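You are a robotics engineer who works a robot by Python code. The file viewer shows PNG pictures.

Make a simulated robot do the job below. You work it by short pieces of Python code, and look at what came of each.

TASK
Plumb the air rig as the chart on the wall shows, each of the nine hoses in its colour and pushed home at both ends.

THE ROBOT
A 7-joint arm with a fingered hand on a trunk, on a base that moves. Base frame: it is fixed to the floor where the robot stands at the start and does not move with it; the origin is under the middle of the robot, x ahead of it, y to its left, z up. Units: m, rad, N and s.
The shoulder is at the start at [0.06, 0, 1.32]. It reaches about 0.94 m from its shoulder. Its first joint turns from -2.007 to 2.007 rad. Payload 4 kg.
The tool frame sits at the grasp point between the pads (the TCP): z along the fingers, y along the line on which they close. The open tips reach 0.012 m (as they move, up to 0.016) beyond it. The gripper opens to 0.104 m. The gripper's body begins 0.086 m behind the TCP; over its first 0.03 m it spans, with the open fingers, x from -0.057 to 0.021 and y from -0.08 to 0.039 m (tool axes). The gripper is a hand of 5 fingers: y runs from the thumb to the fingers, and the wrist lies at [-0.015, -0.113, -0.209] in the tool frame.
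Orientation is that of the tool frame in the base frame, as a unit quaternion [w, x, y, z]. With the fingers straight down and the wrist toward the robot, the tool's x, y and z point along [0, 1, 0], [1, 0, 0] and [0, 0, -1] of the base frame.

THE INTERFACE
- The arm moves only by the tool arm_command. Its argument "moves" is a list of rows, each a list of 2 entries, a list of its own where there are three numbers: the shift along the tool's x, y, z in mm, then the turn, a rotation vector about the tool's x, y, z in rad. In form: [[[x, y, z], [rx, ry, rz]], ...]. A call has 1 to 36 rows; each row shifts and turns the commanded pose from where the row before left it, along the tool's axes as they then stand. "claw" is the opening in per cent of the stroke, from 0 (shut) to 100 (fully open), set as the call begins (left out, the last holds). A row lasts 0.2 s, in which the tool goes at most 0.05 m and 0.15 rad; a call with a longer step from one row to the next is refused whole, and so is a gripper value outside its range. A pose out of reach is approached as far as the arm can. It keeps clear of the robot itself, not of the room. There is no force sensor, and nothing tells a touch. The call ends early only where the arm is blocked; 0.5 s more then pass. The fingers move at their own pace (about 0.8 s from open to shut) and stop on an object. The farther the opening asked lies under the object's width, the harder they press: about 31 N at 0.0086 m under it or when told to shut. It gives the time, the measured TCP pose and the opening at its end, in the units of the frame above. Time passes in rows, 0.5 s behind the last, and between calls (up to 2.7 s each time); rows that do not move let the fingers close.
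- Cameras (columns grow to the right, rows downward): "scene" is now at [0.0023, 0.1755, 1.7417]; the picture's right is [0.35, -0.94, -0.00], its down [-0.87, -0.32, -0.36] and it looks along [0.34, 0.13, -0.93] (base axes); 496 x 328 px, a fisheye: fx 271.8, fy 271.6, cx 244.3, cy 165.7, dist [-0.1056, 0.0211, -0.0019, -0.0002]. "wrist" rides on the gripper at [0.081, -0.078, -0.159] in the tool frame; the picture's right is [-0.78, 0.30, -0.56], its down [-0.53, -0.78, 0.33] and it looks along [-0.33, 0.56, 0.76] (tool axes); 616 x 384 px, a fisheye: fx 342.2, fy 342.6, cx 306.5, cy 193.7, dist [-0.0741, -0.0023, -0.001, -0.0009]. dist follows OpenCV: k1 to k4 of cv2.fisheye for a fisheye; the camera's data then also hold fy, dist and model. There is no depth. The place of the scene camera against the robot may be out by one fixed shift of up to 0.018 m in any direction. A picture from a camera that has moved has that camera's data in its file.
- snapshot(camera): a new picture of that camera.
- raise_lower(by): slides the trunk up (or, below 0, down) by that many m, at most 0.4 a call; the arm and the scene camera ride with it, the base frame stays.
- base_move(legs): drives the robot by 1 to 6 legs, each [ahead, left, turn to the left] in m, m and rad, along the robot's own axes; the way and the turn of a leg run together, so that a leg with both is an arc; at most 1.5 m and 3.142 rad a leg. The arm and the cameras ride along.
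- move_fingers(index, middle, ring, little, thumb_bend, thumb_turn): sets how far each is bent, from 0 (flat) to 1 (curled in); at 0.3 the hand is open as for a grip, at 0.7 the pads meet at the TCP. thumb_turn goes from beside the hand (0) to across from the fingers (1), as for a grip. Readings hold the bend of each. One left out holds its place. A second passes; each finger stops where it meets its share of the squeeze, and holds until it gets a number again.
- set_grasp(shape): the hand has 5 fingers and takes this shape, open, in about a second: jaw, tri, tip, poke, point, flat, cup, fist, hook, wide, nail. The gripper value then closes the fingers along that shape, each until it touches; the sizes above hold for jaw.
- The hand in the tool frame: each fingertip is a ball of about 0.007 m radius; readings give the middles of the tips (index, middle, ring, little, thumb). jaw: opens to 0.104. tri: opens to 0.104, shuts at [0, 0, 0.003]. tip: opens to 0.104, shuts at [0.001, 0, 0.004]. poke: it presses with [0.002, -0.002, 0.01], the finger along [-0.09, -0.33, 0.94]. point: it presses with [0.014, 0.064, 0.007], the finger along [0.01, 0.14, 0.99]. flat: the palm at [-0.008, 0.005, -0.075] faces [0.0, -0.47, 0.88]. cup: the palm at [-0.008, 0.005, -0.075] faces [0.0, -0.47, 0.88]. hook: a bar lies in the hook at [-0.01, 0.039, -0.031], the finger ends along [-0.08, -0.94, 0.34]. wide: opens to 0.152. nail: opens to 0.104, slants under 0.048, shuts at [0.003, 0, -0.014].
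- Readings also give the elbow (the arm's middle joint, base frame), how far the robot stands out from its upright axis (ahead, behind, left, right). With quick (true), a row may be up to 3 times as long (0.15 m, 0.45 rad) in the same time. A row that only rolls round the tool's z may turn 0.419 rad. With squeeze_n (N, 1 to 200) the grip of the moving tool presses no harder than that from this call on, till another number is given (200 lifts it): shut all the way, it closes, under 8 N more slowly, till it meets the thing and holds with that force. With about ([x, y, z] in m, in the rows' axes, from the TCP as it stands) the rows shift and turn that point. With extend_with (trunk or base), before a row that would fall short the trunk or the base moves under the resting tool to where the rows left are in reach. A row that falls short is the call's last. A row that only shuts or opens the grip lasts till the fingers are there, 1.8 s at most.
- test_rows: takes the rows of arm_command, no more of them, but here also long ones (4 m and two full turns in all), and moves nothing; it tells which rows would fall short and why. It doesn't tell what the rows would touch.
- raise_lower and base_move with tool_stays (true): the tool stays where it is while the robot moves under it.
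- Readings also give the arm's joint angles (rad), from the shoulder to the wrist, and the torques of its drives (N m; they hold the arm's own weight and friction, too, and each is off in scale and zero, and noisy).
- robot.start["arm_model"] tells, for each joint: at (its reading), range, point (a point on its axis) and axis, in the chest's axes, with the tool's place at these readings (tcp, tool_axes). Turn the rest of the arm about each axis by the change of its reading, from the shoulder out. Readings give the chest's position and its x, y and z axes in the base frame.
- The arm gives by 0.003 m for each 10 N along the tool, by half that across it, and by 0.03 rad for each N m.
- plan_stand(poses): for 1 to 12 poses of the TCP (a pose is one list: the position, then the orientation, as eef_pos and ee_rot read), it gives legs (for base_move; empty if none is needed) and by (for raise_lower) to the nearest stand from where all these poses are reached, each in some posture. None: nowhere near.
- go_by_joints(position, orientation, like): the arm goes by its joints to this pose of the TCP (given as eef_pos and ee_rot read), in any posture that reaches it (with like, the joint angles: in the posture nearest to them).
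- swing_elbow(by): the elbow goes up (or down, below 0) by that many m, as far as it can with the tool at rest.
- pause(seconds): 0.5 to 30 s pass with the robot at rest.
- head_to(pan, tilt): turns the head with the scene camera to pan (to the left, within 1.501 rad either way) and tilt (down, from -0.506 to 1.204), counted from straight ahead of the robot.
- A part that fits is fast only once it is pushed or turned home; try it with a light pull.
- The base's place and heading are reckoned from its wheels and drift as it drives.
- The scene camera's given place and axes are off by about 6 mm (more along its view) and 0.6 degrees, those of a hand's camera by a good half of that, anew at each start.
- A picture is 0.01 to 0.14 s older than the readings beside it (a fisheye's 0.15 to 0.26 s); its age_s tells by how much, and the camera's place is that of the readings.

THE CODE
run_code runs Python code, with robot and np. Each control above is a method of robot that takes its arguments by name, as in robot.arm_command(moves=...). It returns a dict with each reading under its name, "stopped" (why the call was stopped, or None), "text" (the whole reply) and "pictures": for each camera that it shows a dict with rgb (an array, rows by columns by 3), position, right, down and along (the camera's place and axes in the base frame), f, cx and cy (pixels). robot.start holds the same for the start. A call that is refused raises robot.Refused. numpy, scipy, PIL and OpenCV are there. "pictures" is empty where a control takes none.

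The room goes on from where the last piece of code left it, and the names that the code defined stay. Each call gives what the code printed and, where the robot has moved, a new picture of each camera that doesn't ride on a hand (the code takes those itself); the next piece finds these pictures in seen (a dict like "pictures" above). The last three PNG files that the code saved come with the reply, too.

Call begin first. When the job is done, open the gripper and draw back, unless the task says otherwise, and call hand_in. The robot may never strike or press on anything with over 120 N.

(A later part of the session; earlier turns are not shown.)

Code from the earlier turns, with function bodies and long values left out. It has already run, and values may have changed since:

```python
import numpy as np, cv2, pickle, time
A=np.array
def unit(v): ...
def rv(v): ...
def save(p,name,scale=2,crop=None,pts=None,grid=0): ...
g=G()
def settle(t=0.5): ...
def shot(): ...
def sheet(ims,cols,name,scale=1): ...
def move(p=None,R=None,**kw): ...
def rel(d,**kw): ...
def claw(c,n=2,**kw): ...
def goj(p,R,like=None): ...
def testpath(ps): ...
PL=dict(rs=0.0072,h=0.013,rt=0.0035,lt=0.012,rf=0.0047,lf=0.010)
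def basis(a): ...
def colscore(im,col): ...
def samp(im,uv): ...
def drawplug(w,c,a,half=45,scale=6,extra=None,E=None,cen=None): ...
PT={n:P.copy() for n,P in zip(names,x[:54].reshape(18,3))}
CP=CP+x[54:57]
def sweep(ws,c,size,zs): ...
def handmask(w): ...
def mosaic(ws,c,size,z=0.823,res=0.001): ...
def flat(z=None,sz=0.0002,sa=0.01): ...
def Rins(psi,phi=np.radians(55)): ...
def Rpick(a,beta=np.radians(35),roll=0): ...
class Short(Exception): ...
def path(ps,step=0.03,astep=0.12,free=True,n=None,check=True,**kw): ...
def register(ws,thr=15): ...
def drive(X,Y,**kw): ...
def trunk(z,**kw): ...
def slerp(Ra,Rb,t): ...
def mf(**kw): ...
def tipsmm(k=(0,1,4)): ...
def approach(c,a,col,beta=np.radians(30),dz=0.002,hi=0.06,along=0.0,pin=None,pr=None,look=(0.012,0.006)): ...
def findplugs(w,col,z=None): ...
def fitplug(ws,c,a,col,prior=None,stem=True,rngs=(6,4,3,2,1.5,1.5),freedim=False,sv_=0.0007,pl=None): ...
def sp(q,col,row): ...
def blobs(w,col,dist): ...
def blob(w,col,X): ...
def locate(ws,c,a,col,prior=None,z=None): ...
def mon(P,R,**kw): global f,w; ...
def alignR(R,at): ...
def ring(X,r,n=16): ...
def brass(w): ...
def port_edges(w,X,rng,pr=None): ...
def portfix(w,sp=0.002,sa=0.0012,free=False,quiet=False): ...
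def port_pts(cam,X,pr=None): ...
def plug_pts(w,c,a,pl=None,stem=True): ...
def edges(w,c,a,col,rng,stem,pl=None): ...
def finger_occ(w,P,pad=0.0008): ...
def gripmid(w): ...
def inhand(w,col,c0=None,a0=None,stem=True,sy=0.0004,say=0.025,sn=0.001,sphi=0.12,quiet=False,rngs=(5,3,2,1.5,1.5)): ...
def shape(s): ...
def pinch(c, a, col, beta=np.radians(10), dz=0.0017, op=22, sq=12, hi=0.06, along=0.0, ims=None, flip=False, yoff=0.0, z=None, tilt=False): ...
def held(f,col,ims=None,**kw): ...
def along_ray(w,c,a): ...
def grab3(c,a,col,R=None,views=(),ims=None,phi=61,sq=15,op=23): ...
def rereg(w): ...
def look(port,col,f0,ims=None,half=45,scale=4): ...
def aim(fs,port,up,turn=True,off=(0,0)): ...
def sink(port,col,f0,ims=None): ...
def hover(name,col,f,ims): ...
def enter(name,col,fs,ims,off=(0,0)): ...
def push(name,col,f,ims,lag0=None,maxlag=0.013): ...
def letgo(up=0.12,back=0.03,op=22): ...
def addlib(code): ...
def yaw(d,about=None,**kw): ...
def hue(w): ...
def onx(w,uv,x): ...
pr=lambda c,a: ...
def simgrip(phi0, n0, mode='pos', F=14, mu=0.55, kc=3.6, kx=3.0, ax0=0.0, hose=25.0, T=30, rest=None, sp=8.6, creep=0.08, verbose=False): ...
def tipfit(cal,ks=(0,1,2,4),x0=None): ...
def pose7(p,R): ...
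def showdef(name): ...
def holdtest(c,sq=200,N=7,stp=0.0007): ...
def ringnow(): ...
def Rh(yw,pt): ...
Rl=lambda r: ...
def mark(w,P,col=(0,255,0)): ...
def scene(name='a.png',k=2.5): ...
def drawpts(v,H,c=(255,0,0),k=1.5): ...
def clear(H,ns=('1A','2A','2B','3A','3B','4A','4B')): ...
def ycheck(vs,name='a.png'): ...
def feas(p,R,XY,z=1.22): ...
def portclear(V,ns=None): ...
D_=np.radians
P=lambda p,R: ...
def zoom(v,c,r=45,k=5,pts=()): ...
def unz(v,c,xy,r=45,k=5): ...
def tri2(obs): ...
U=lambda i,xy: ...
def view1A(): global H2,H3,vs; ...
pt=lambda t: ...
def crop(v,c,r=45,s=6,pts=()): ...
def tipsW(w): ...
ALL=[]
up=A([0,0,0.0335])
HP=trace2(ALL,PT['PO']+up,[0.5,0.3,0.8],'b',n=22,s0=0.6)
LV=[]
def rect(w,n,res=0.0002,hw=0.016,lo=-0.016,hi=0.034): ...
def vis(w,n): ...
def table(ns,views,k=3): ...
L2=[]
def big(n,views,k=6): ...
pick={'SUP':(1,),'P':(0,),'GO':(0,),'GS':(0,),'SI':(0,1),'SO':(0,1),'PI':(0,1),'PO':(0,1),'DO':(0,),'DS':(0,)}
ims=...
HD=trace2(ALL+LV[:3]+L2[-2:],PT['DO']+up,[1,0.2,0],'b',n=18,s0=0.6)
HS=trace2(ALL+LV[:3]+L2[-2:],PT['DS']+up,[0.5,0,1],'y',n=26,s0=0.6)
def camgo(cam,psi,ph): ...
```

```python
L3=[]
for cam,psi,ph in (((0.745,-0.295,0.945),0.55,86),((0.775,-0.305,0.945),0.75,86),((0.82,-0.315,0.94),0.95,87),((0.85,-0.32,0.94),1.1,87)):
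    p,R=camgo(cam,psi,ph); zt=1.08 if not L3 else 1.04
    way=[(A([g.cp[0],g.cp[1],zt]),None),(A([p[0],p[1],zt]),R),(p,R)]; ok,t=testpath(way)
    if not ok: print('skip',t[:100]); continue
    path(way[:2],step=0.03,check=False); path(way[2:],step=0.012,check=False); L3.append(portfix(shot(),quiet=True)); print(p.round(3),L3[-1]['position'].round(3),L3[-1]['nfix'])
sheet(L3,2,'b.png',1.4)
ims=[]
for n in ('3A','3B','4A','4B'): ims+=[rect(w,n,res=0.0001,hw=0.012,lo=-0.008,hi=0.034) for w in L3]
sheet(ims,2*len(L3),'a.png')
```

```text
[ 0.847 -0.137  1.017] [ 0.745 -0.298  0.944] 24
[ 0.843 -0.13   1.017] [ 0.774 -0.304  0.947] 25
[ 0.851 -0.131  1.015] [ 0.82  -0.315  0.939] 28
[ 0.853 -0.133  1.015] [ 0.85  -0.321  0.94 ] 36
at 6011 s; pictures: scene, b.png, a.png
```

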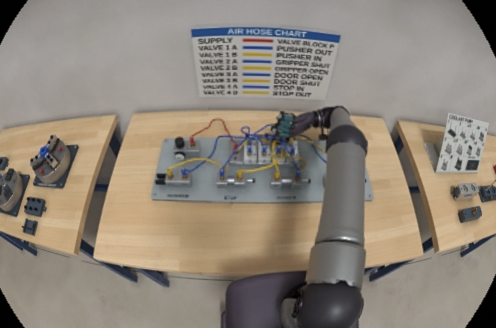

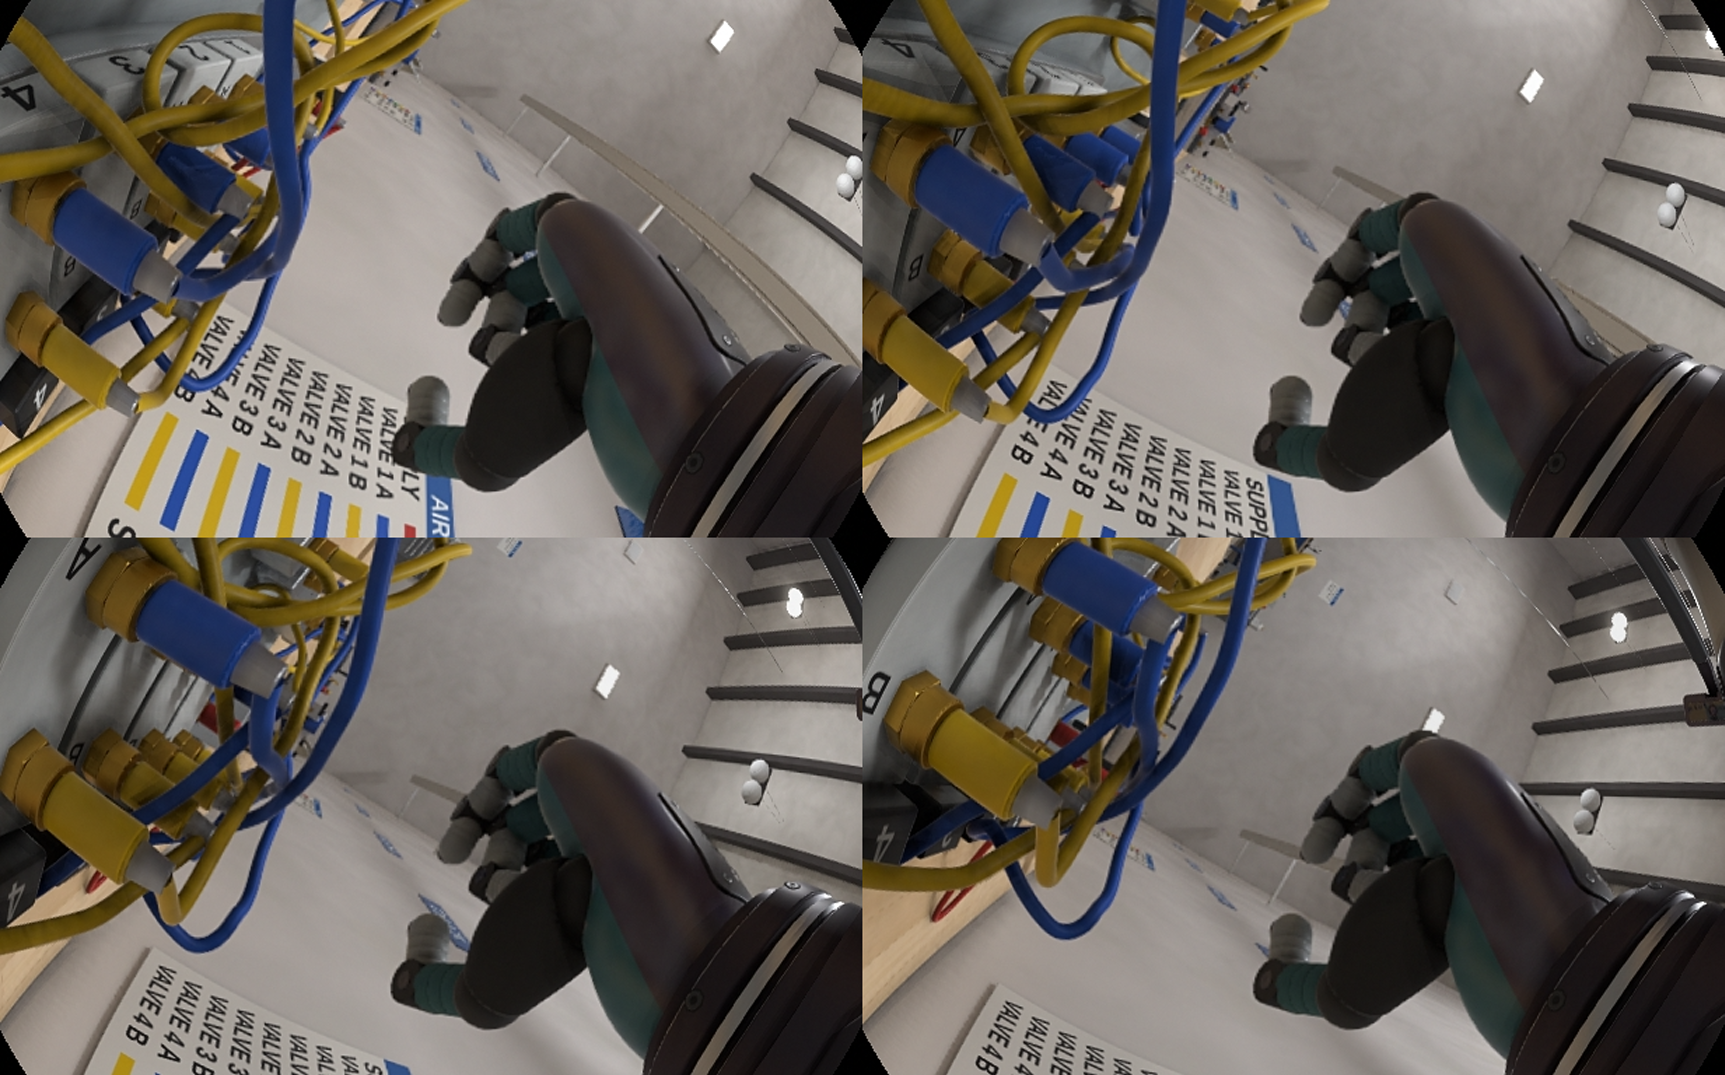

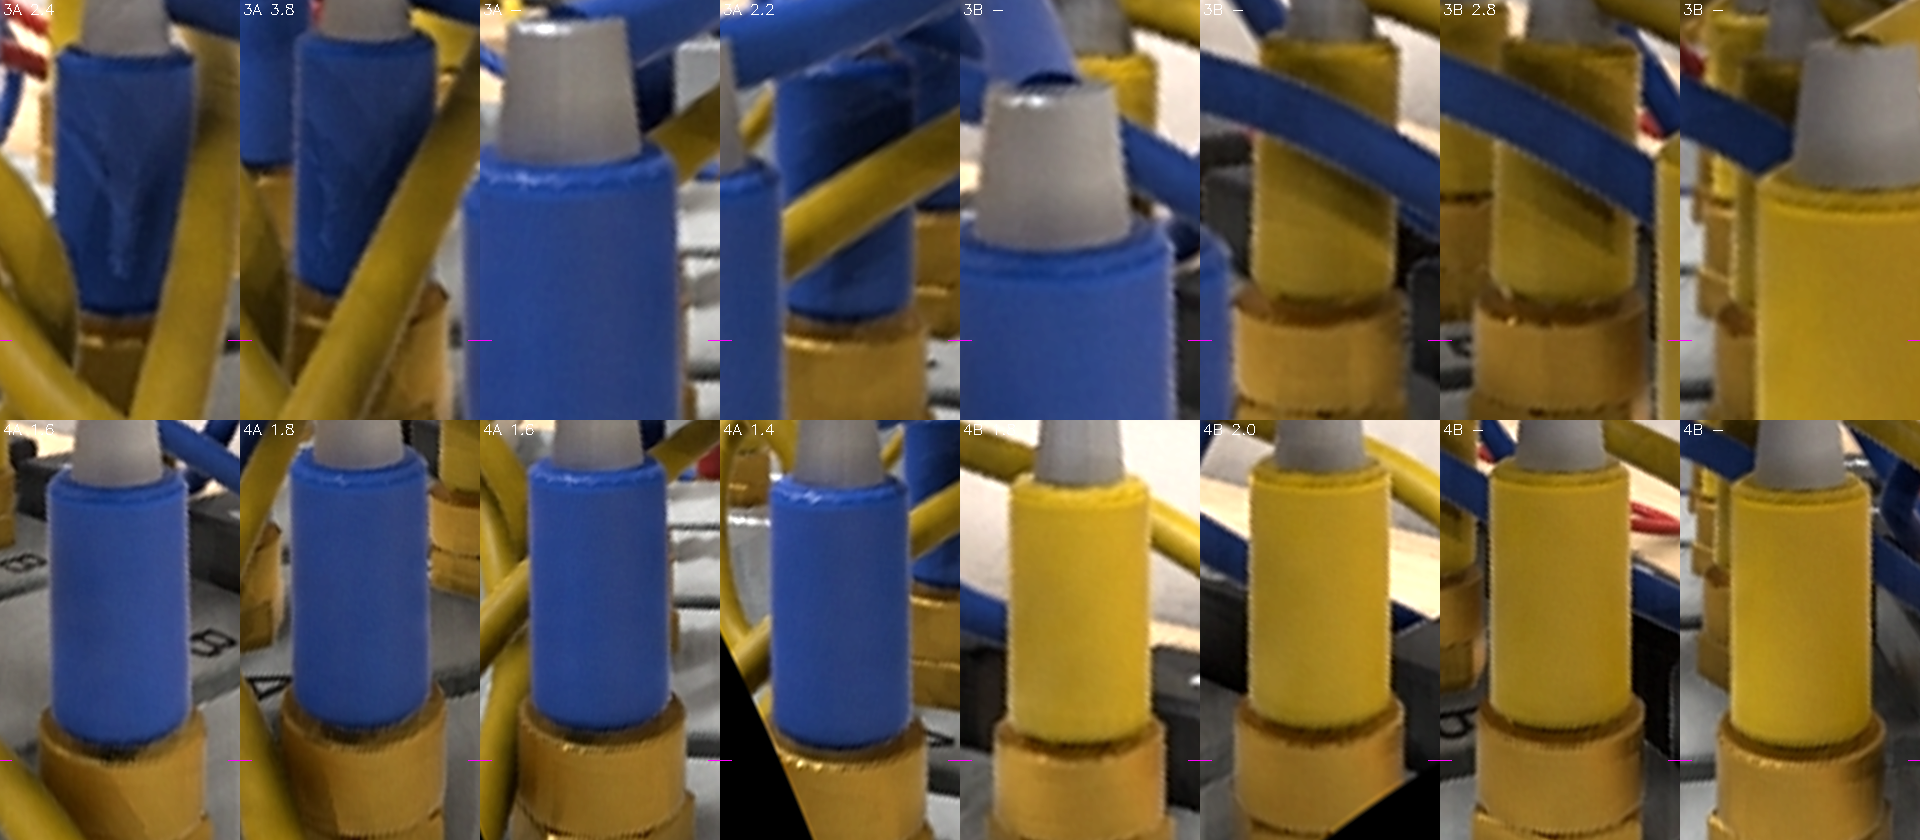

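```python
path([(A([g.cp[0],g.cp[1],1.10]),None)],step=0.015,check=False)
fly(A([0.82,-0.16,1.10]),Rins(-0.6,D_(20)))
showdef('shape'); showdef('force'); showdef('give'); showdef('tipsmm')
shape('poke'); print(np.round(A(g.last['fingertips'])*1000,1).tolist(),{k:v for k,v in g.last.items() if 'bend' in k or 'open' in k or 'grip' in k})
save(shot(),'b.png',1.5)
fd=unit([-0.09,-0.33,0.94])
def Rpoke(psi,k=1.0):
    ax=np.cross(fd,[0,0,1.]); return Rins(psi,0.0)@rv(unit(ax)*np.arcsin(np.linalg.norm(ax))*k)
print(Rpoke(-1)@fd)
tipc=A(g.last['fingertips'])[0]
for psi in (0.3,0,-0.4,-0.8,-1.2,-1.6):
    R=Rpoke(psi); print(psi,[testpath([(PT[n]+[0,0,0.18]-R@tipc,R),(PT[n]+[0,0,0.03]-R@tipc,R)])[1][:50] for n in ('3A','3B')])
```

```text
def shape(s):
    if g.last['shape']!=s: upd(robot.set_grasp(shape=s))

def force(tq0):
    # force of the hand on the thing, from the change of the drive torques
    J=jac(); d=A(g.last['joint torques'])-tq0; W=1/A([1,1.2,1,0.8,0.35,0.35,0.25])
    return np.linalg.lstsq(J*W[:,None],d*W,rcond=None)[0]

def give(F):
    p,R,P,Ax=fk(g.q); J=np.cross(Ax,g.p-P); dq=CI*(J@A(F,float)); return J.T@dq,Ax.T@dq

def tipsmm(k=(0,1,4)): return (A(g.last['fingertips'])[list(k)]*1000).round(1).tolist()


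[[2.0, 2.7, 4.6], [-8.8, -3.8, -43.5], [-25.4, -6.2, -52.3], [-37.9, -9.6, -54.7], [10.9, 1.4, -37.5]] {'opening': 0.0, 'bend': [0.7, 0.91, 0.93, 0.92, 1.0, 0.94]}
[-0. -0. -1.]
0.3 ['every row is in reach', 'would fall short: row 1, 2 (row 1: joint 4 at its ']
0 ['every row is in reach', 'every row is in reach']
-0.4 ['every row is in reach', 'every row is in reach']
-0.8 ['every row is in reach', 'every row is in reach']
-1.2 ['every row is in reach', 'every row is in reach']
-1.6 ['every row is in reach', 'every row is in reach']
at 6018 s; pictures: scene, b.png
```

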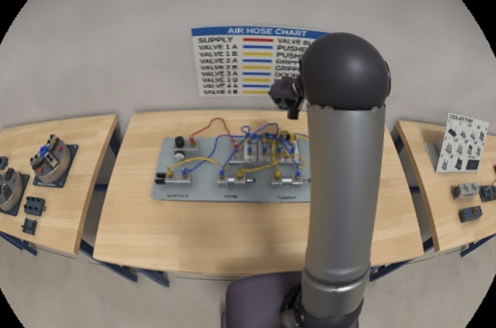

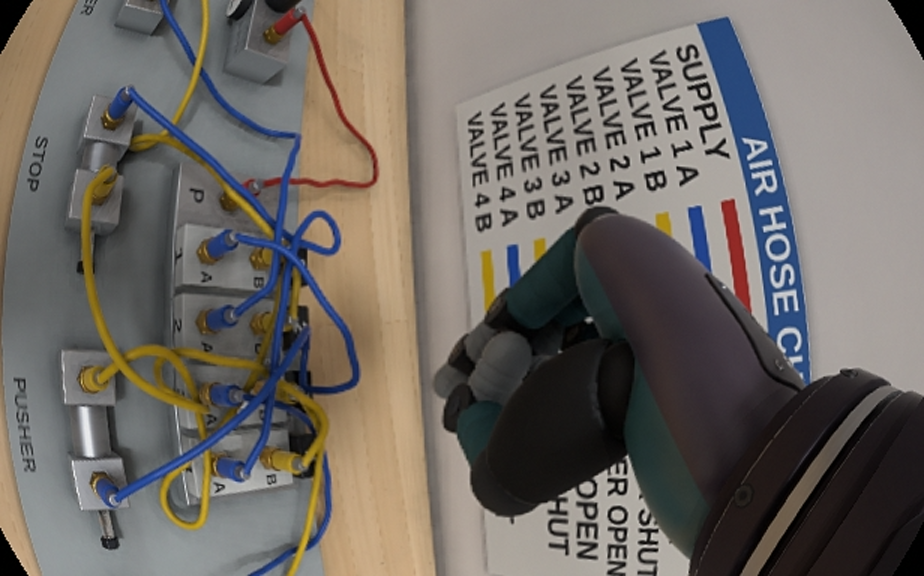

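```python
shape('point'); TF=A(g.last['fingertips']); print(np.round(TF*1000,1).tolist(),g.last['bend'])
fd=unit([0.01,0.14,0.99]); tipc=TF[0]
for psi in (0.3,0,-0.4,-0.8,-1.2,-1.6):
    R=Rpoke(psi); print(psi,[testpath([(PT[n]+[0,0,0.18]-R@tipc,R),(PT[n]+[0,0,0.03]-R@tipc,R)])[1][:50] for n in ('3A','3B')],(R@(CP-tipc)).round(3))
R=Rpoke(-0.4); fly(PT['3B']+[0,0,0.036+0.007+0.06]-R@tipc,R); w=portfix(shot(),quiet=True); print(w['nfix'],((w['tp']-g.p)*1000).round(1))
save(w,'b.png',1.5)
ax=lambda n:PT[n]+np.outer([0,0.013,0.027,0.036,0.046,0.056,0.066],[0,0,1.])
sheet([crop(v,PT['3B']+[-0.02,0,0.03],r=70,s=4,pts=np.vstack([ax('3A'),ax('3B')])) for v in [w]+ALL[1:]],3,'a.png')
```

```text
[[14.7, 63.9, -1.3], [-9.8, -8.5, -51.9], [-24.6, -10.4, -59.5], [-37.9, -10.3, -61.2], [19.1, 33.3, -26.6]] [0.27, 0.96, 0.98, 0.96, 0.97, 0.58]
0.3 ['every row is in reach', 'would fall short: row 1, 2 (row 1: joint 4 at its '] [-0.032 -0.137  0.181]
0 ['every row is in reach', 'every row is in reach'] [-0.071 -0.121  0.181]
-0.4 ['every row is in reach', 'every row is in reach'] [-0.113 -0.084  0.181]
-0.8 ['every row is in reach', 'every row is in reach'] [-0.137 -0.034  0.181]
-1.2 ['every row is in reach', 'every row is in reach'] [-0.139  0.022  0.181]
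-1.6 ['every row is in reach', 'every row is in reach'] [-0.119  0.075  0.181]
18 [-0.6  1.2 -0. ]
at 6022 s; pictures: scene, b.png, a.png
```

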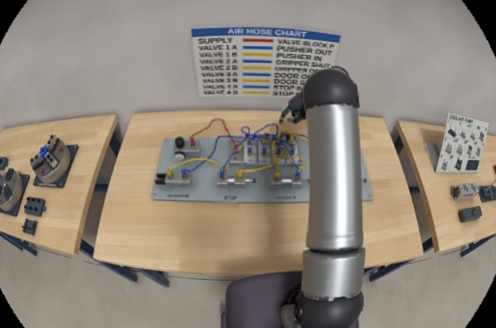

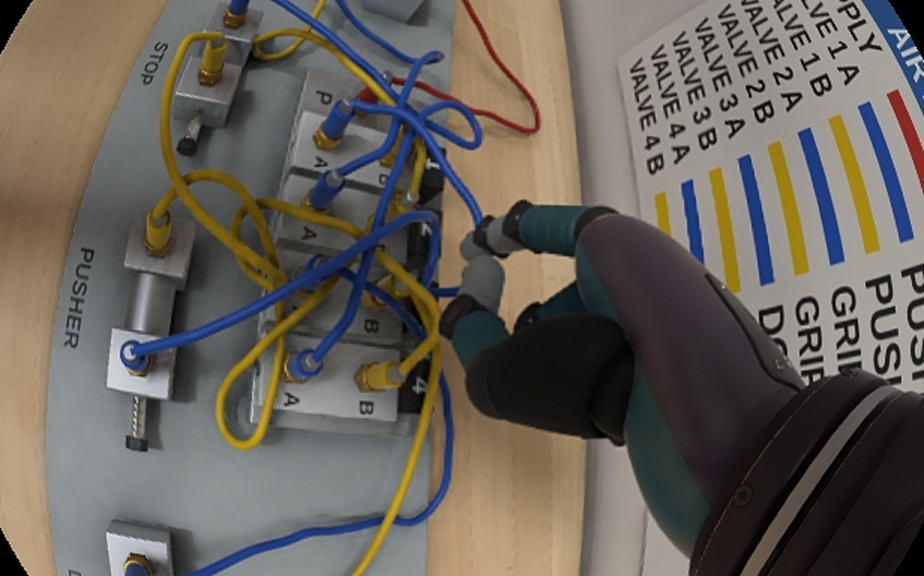

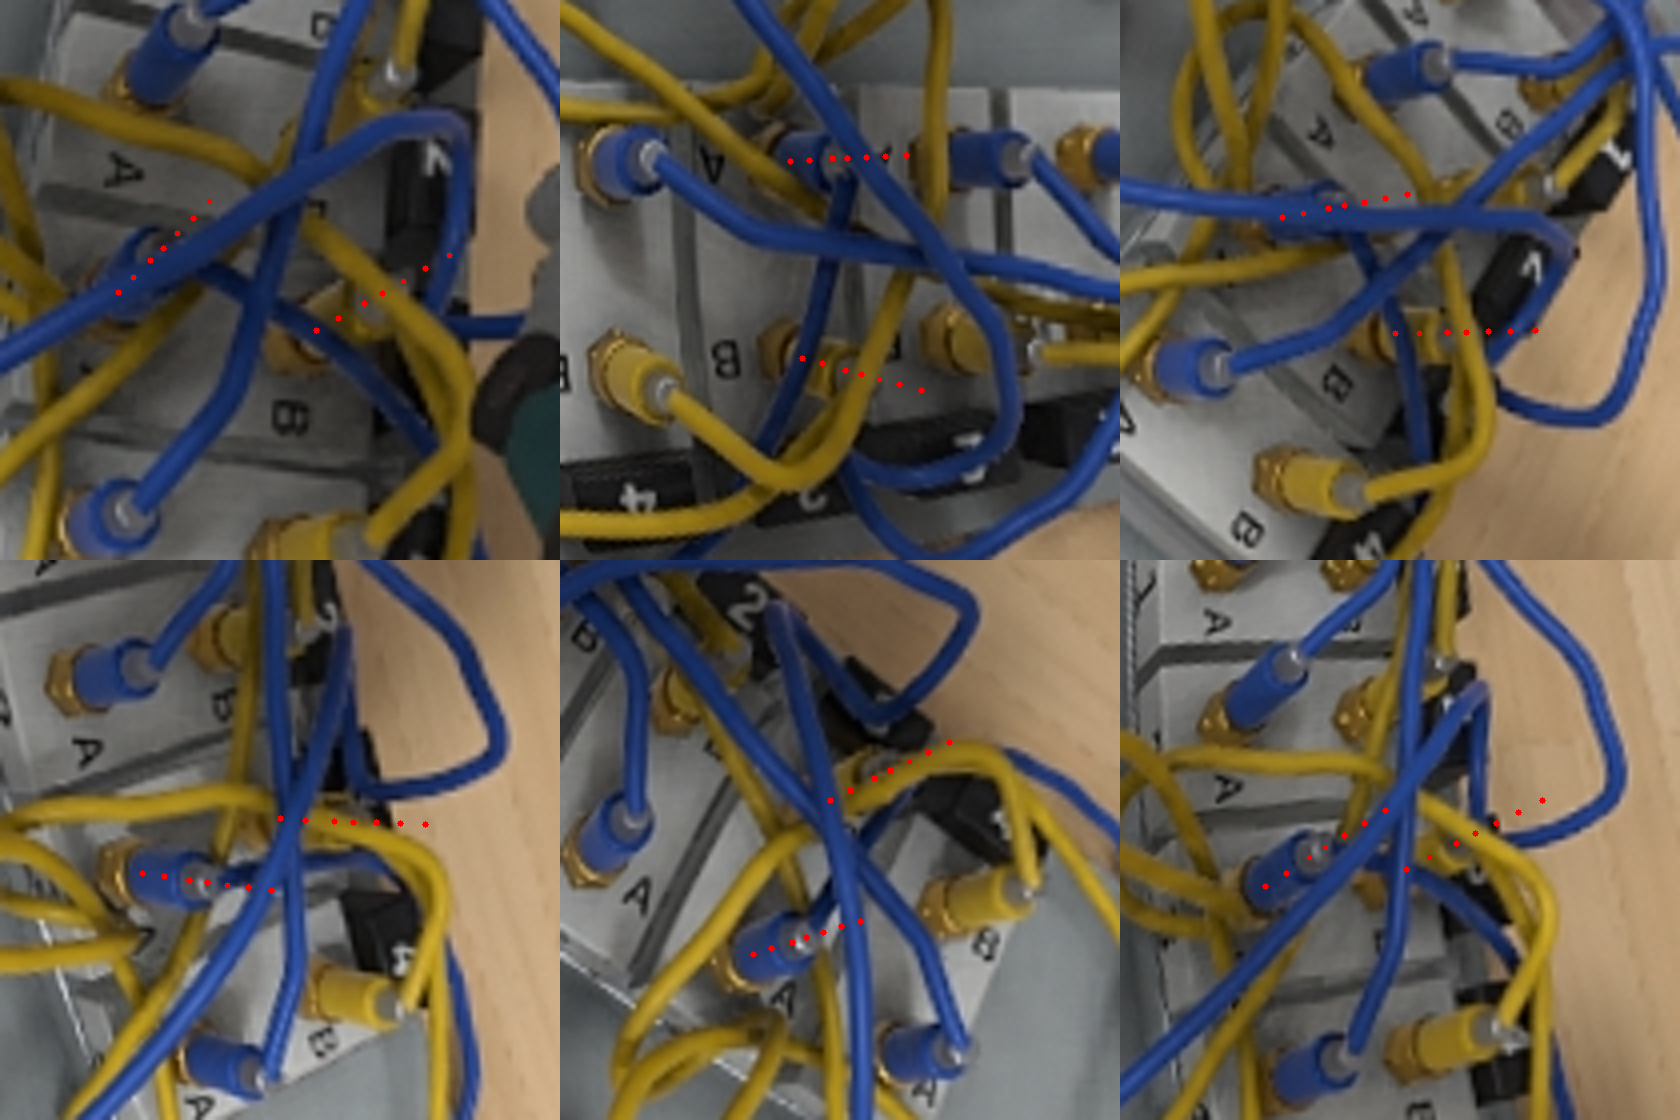

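```python
showdef('mf')
mf(thumb_turn=0.0,thumb_bend=0.3); TF=A(g.last['fingertips']); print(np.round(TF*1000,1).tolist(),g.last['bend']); w=shot()
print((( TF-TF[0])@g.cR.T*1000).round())
save(w,'b.png',1.5)
```

```text
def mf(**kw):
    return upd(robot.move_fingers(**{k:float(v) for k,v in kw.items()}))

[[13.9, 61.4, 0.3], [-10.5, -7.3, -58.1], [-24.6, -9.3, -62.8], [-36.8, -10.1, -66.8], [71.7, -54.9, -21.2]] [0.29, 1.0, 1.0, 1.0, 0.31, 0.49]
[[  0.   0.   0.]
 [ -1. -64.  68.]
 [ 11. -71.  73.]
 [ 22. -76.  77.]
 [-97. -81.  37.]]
at 6024 s; pictures: scene, b.png
```

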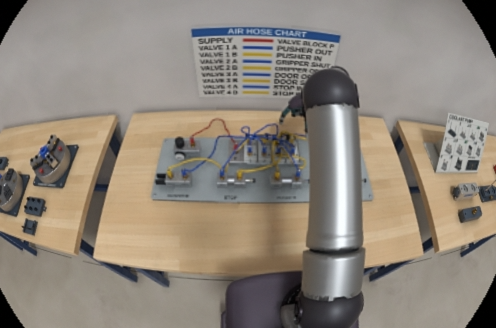

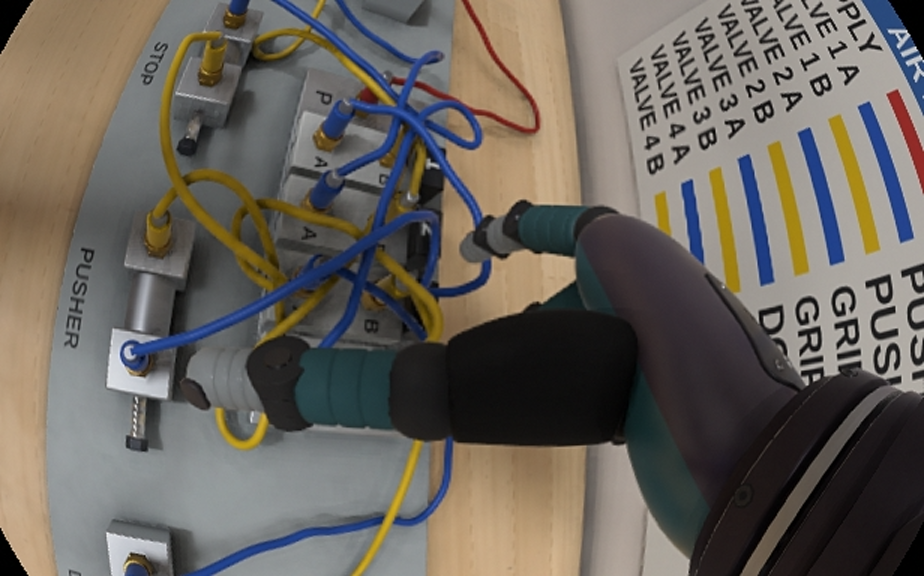

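```python
mf(thumb_turn=1.0,thumb_bend=1.0); TF=A(g.last['fingertips']); print((((TF-TF[0])@g.cR.T)*1000).round().tolist(),g.last['bend']); tipc=TF[0].copy()
def tipnow(w=None):
    t=A(g.last['fingertips'])[0]; return (g.p+g.R@t) if w is None else w['tp']+w['tR']@t
def hover_tip(n,h,R):
    move(PT[n]+[0,0,0.0358+0.007+h]-R@tipc,R,step=0.008,free=False); settle(0.8); w=portfix(shot(),quiet=True); print('nfix',w['nfix'],'corr',((w['tp']-g.p)*1000).round(1),'tip',((tipnow(w)-PT[n])*1000).round(1)); return w
w=hover_tip('3B',0.016,R); save(w,'b.png',1.5)
sheet([crop(w,PT['3B']+[0,0,0.03],r=60,s=6,pts=np.vstack([ax('3A'),ax('3B'),ax('4B'),ax('4A'),ax('2B'),[tipnow(w)]]))],1,'a.png')
```

```text
[[0.0, 0.0, 0.0], [-1.0, -64.0, 68.0], [11.0, -71.0, 73.0], [22.0, -76.0, 77.0], [-10.0, -22.0, 33.0]] [0.29, 1.0, 1.0, 1.0, 1.0, 0.89]
nfix 22 corr [-0.8  0.  -0. ] tip [-0.7  0.8 57.8]
at 6029 s; pictures: scene, b.png, a.png
```

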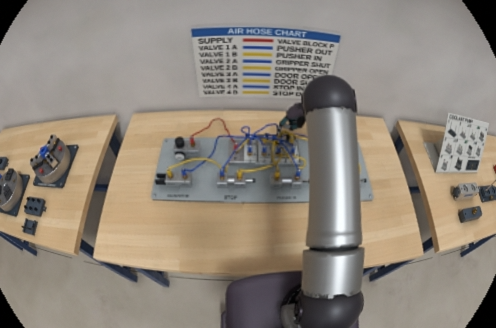

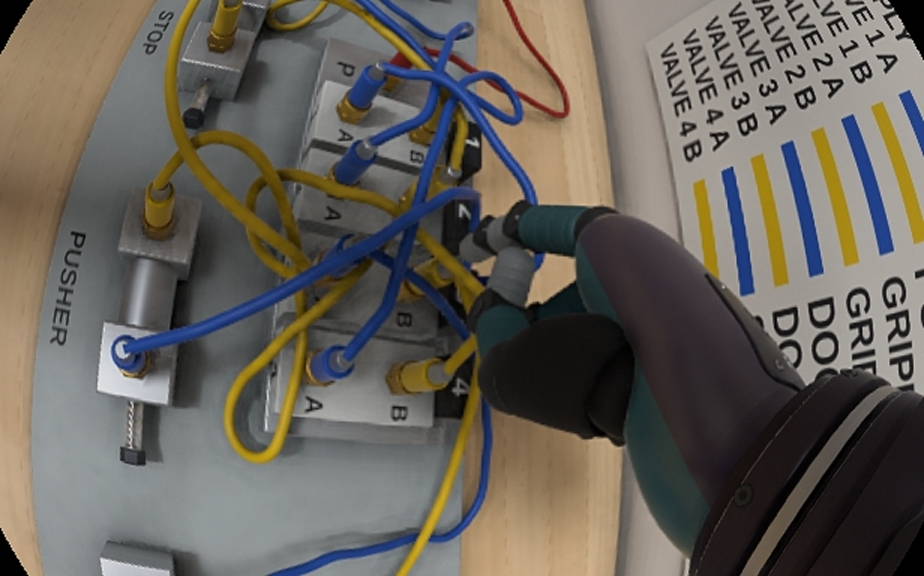

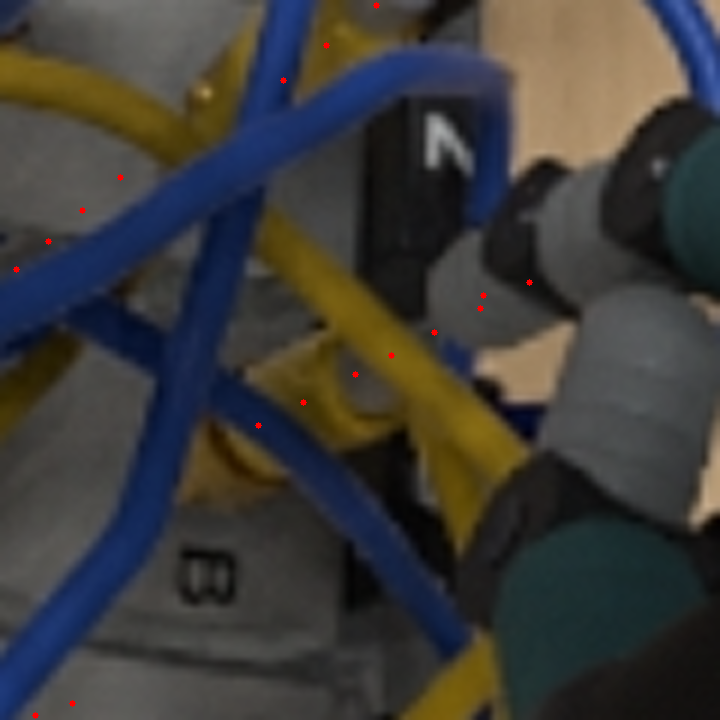

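```python
def press(n,w,Fok=14,nmax=22,ims=None):
    port=PT[n]; off=w['tp']-g.p; e=(tipnow(w)-port)*[1,1,0]; p=g.cp-e; Rc=g.cR.copy(); T=[]; ims=[] if ims is None else ims; dp1,dw1=give([0,0,-1]); pt=p.copy(); F=np.zeros(3); log=[]
    for k in range(nmax):
        t=tipnow()+off-port
        p=p-[0,0,0.0015]-(t*[1,1,0]*0.6 if F[2]>-3 else F*[1,1,0]*0.0003)
        move(p,None,free=False,check=False,step=0.002); T.append(A(g.last['joint torques'])); t=tipnow()+off-port
        if k>=2:
            F=force((T[1]+T[2])/2)
        print(k,'tip',(t*1000).round(1),'F',F.round(1),'idx',(A(g.last['fingertips'])[0]*1000).round(1))
        if k%3==0 or F[2]<-5: v=shot(); ims.append(crop(v,port+[0,0,0.03]-off,r=45,s=4,pts=[port-off]))
        if F[2]<-Fok or np.linalg.norm(t[:2])>0.006 or t[2]<0.037: break
    return ims,F
ims,F=press('3B',w); sheet(ims,5,'a.png')
move(g.cp+[0,0,0.008],None,free=False,check=False,step=0.003); print(tipnow()-PT['3B'])
```

```text
0 tip [-1.  -1.2 56.8] F [0. 0. 0.] idx [13.9 61.4  0.3]
1 tip [ 0.2 -0.7 54.1] F [0. 0. 0.] idx [13.9 61.4  0.3]
2 tip [ 0.2  0.5 53.3] F [0.2 0.  0.2] idx [13.9 61.4  0.3]
3 tip [ 0.6  2.3 53.1] F [0.3 0.  0.1] idx [13.9 61.4  0.3]
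4 tip [-0.3 -1.  50.1] F [-0.3 -0.4  0.3] idx [13.9 61.4  0.3]
5 tip [-0.4 -0.7 50.2] F [0.2 0.1 0.1] idx [13.9 61.4  0.3]
6 tip [-0.6 -1.  49.1] F [ 0.  -0.2 -1.2] idx [13.9 61.4  0.3]
7 tip [ 1.1 -1.8 47.4] F [ 0.2 -0.1 -2.9] idx [13.9 61.4  0.3]
8 tip [ 0.1  0.9 47.1] F [ 0.2  0.3 -5. ] idx [13.9 61.4  0.3]
9 tip [ 0.9  2.3 46.4] F [-0.2 -0.  -6.7] idx [13.9 61.4  0.3]
10 tip [ 1.7  3.9 46.3] F [ 0.1  0.2 -8.4] idx [14.  62.9  0.2]
11 tip [ 2.   3.4 45.1] F [ 0.   0.  -9.7] idx [14.  62.9  0.2]
12 tip [ 4.3  0.8 45.7] F [ -0.6   0.4 -10.4] idx [12.7 62.3 -0.1]
13 tip [ 4.   0.3 45.8] F [ -0.7   0.4 -12.3] idx [12.7 62.3 -0.1]
14 tip [ 4.   1.3 46.7] F [ -1.1   0.4 -13.8] idx [12.9 62.6 -1.1]
15 tip [ 5.4  3.9 45.6] F [ -1.5   0.5 -15.3] idx [12.9 63.7 -0.7]
[0.0046 0.0027 0.0458]
at 6043 s; pictures: scene, a.png
```

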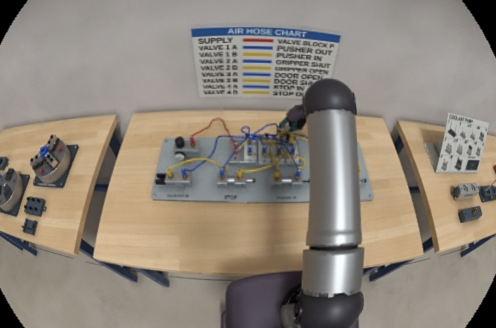

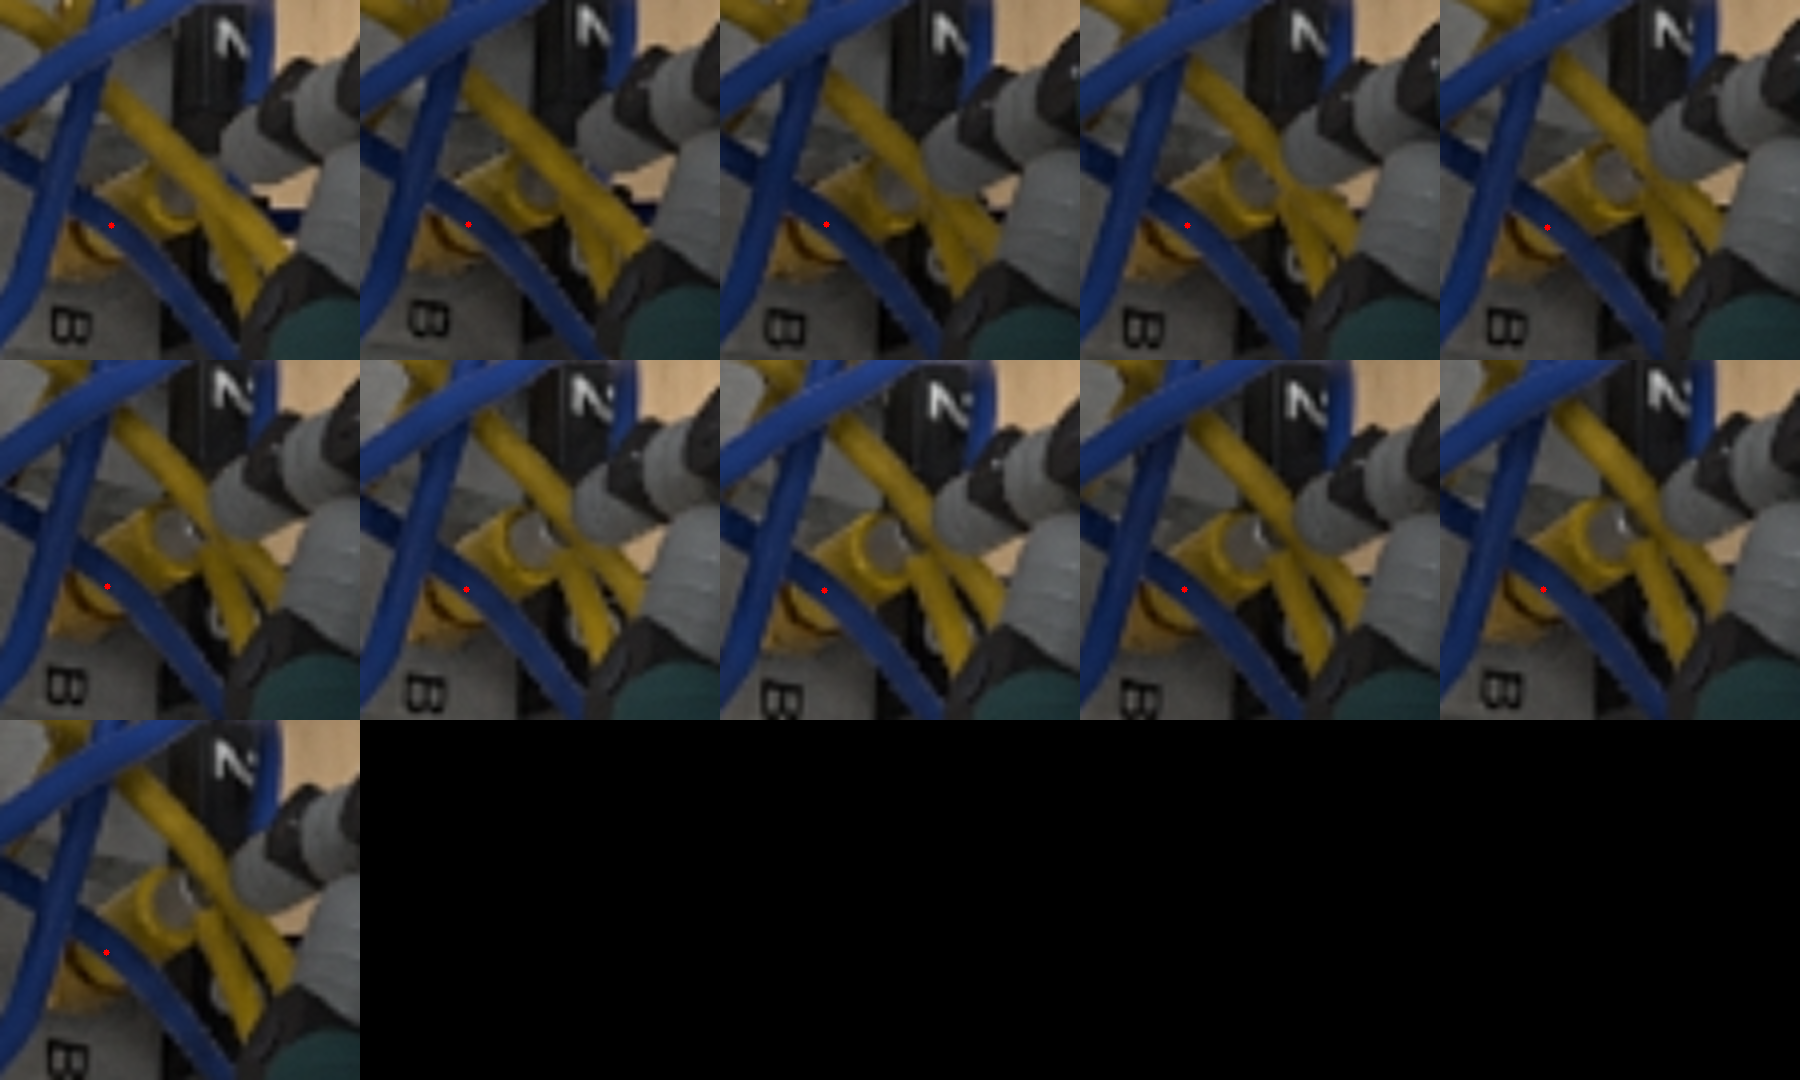

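```python
move(g.cp+[0,0,0.015],None,free=False,check=False,step=0.004); move(g.cp+[0,0,0.06],None,check=False,step=0.01)
R=Rpoke(-0.9); fly(PT['3A']+[0,0,0.11]-R@tipc,R); w=hover_tip('3A',0.03,R); save(w,'b.png',1.5)
sheet([crop(w,PT['3A']+[0,0,0.03],r=60,s=6,pts=np.vstack([ax('3A'),ax('3B'),ax('4B'),ax('4A'),ax('2A'),[tipnow(w)]]))],1,'a.png')
```

```text
nfix 24 corr [-0.   0.9  0. ] tip [ 1.1  1.7 72.3]
at 6051 s; pictures: scene, b.png, a.png
```

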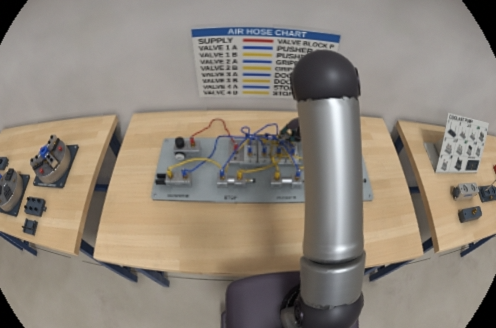

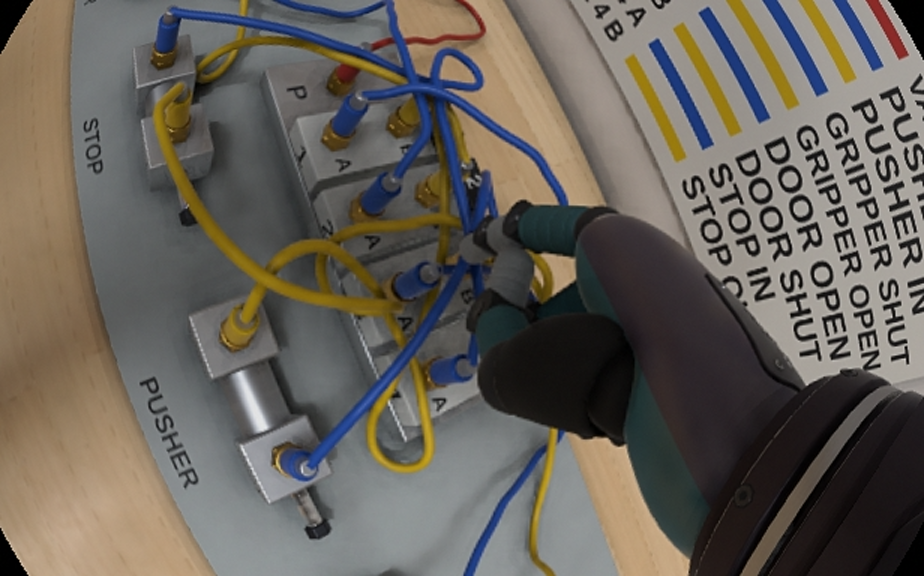

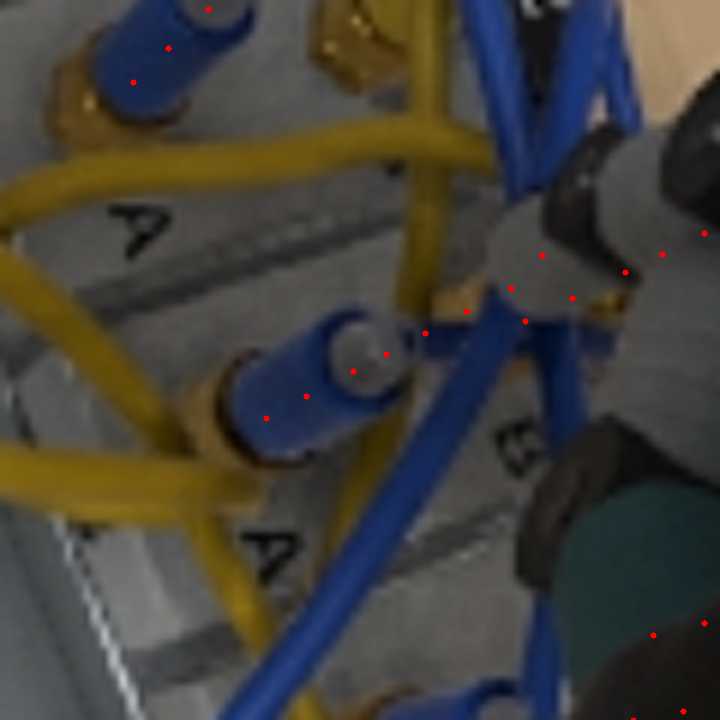

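```python
off=w['tp']-g.p; base=PT['3A']-off-R@tipc
path([(base+[-0.006,0.009,0.072],None),(base+[-0.006,0.009,0.051],None),(base+[-0.001,0.0,0.051],None)],step=0.004,free=False,check=False); settle(0.8)
w=portfix(shot(),quiet=True); print(w['nfix'],((w['tp']-g.p)*1000).round(1),((tipnow(w)-PT['3A'])*1000).round(1))
def press(n,w,Fok=14,nmax=20,ims=None,aim=(0,0,0)):
    port=PT[n]+aim; off=w['tp']-g.p; p=g.cp.copy(); T=[]; ims=[] if ims is None else ims; F=np.zeros(3); ts=[]
    for k in range(nmax):
        t=tipnow()+off-port; ts.append(t); tm=np.mean(ts[-2:],0)*[1,1,0]
        p=p-[0,0,0.0015]-tm*0.35
        move(p,None,free=False,check=False,step=0.002); T.append(A(g.last['joint torques'])); t=tipnow()+off-port
        if k>=2: F=force((T[0]+T[1])/2)
        print(k,'tip',(t*1000).round(1),'F',F.round(1))
        if k%2==0 or F[2]<-12: v=shot(); ims.append(crop(v,port+[0,0,0.03]-off,r=45,s=4,pts=[port-off]))
        if F[2]<-Fok or np.linalg.norm(t[:2])>0.007 or t[2]<0.036: break
    return ims,F
ims,F=press('3A',w,aim=A([-0.001,0,0])); sheet(ims,5,'a.png')
move(g.cp+[0,0,0.022],None,free=False,check=False,step=0.004); move(g.cp+[0,0,0.06],None,check=False,step=0.01); save(shot(),'b.png',1.5)
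```

```text
29 [ 0.1  1.5 -0. ] [-0.1  0.8 50.4]
0 tip [ 0.   1.6 48.9] F [0. 0. 0.]
1 tip [ 0.1  0.4 47.3] F [0. 0. 0.]
2 tip [ 0.1  0.2 47.2] F [ 0.7  0.1 -1. ]
3 tip [-0.2 -1.  43.7] F [ 0.8  0.1 -0.9]
4 tip [-0.1 -1.  43.7] F [ 1.3  0.5 -2.2]
5 tip [ 1.8 -0.4 44.1] F [-0.1 -0.  -2.4]
6 tip [ 1.9 -0.1 43.9] F [ 1.1 -0.  -5.5]
7 tip [ 1.2  1.7 42.1] F [ 1.  -0.1 -8. ]
8 tip [ 3.1  2.7 42. ] F [  0.6  -0.  -10. ]
9 tip [ 2.4  2.6 42.2] F [  0.3  -0.2 -12.7]
10 tip [ 2.5  2.4 40.3] F [ -0.6  -0.5 -10.6]
11 tip [ 3.6  1.2 41.2] F [  0.1  -0.5 -13.2]
12 tip [ 1.8  0.5 39.1] F [  0.   -0.7 -15.5]
at 6071 s; pictures: scene, a.png, b.png
```

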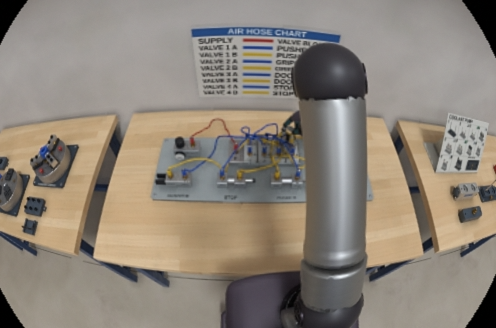

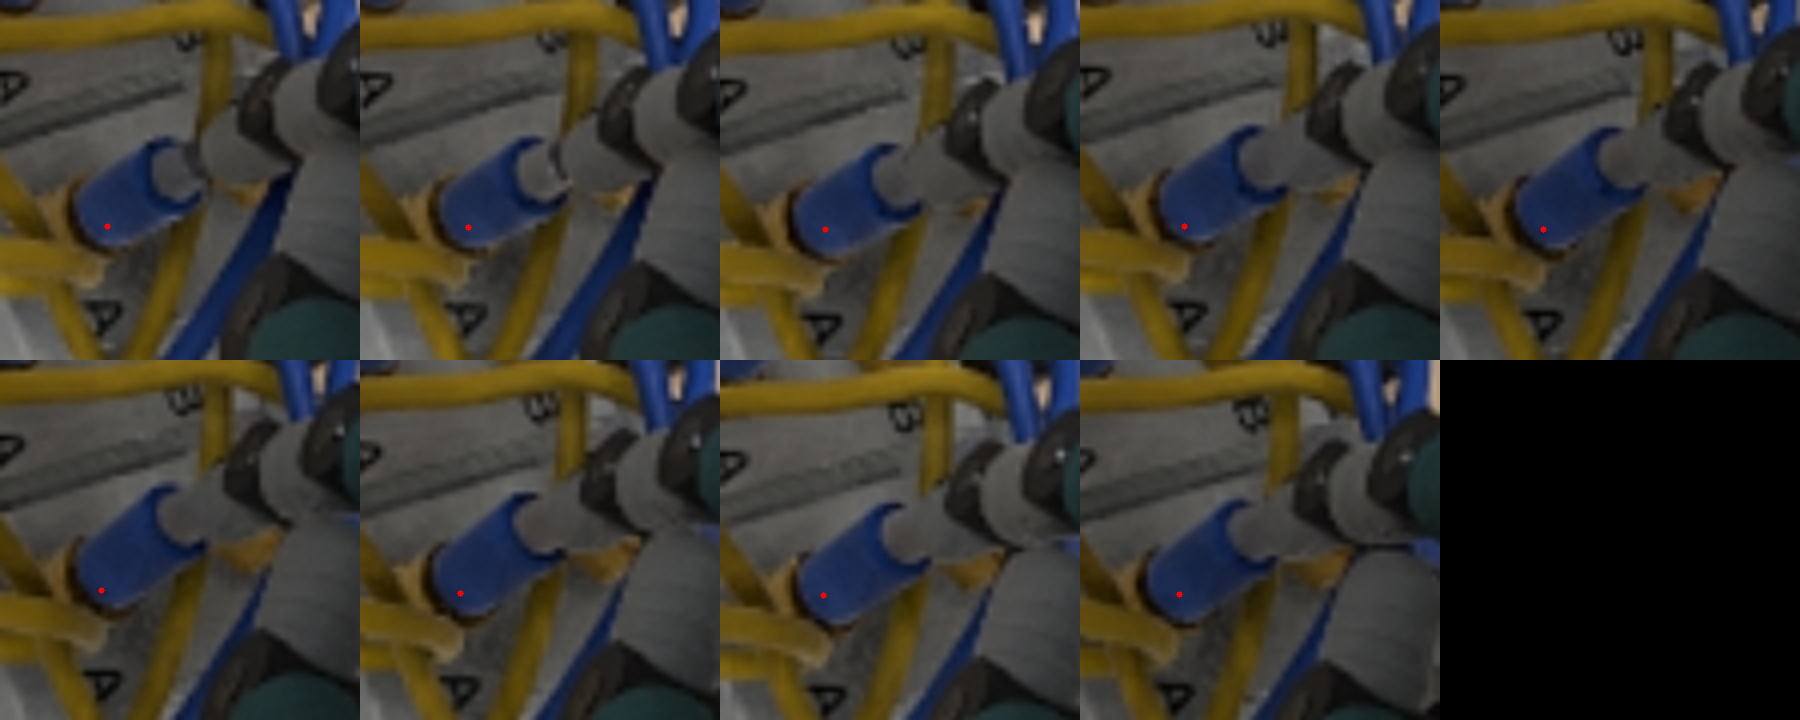

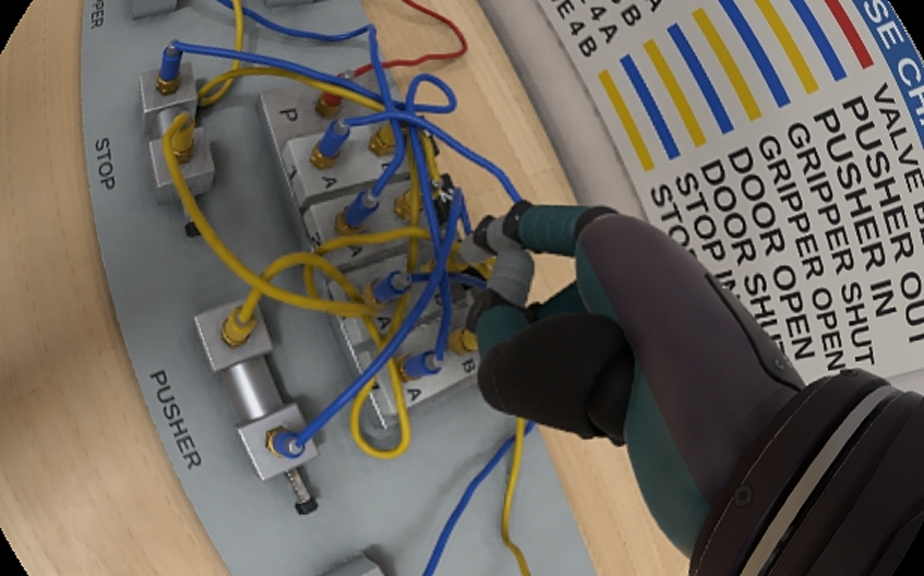

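```python
move(A([g.cp[0],g.cp[1],1.10]),None,check=False,step=0.02); shape('nail'); claw(24,3); mf(middle=1,ring=1,little=1)
def sideviews():
    L=[]
    for cam,psi,ph in (((0.745,-0.295,0.945),0.55,86),((0.775,-0.305,0.945),0.75,86),((0.82,-0.315,0.94),0.95,87),((0.85,-0.32,0.94),1.1,87)):
        p,R=camgo(cam,psi,ph); zt=1.10 if not L else 1.04
        way=[(A([g.cp[0],g.cp[1],zt]),None),(A([p[0],p[1],zt]),R),(p,R)]; ok,t=testpath(way)
        if not ok: print('skip',t[:100]); continue
        path(way[:2],step=0.03,check=False); path(way[2:],step=0.012,check=False); L.append(portfix(shot(),quiet=True))
    return L
L4=sideviews(); rr=lambda w,n:rect(w,n,res=0.0001,hw=0.012,lo=-0.008,hi=0.034)
if len(L4)==4:
    sheet([rr(L[k],n) for L in (L3,L4) for n,k in (('3A',0),('3A',1),('3A',3),('3B',1),('3B',2),('4A',3),('4B',2))],7,'a.png')
sheet(L4,2,'b.png',1.2)
```

```text
at 6091 s; pictures: scene, a.png, b.png
```

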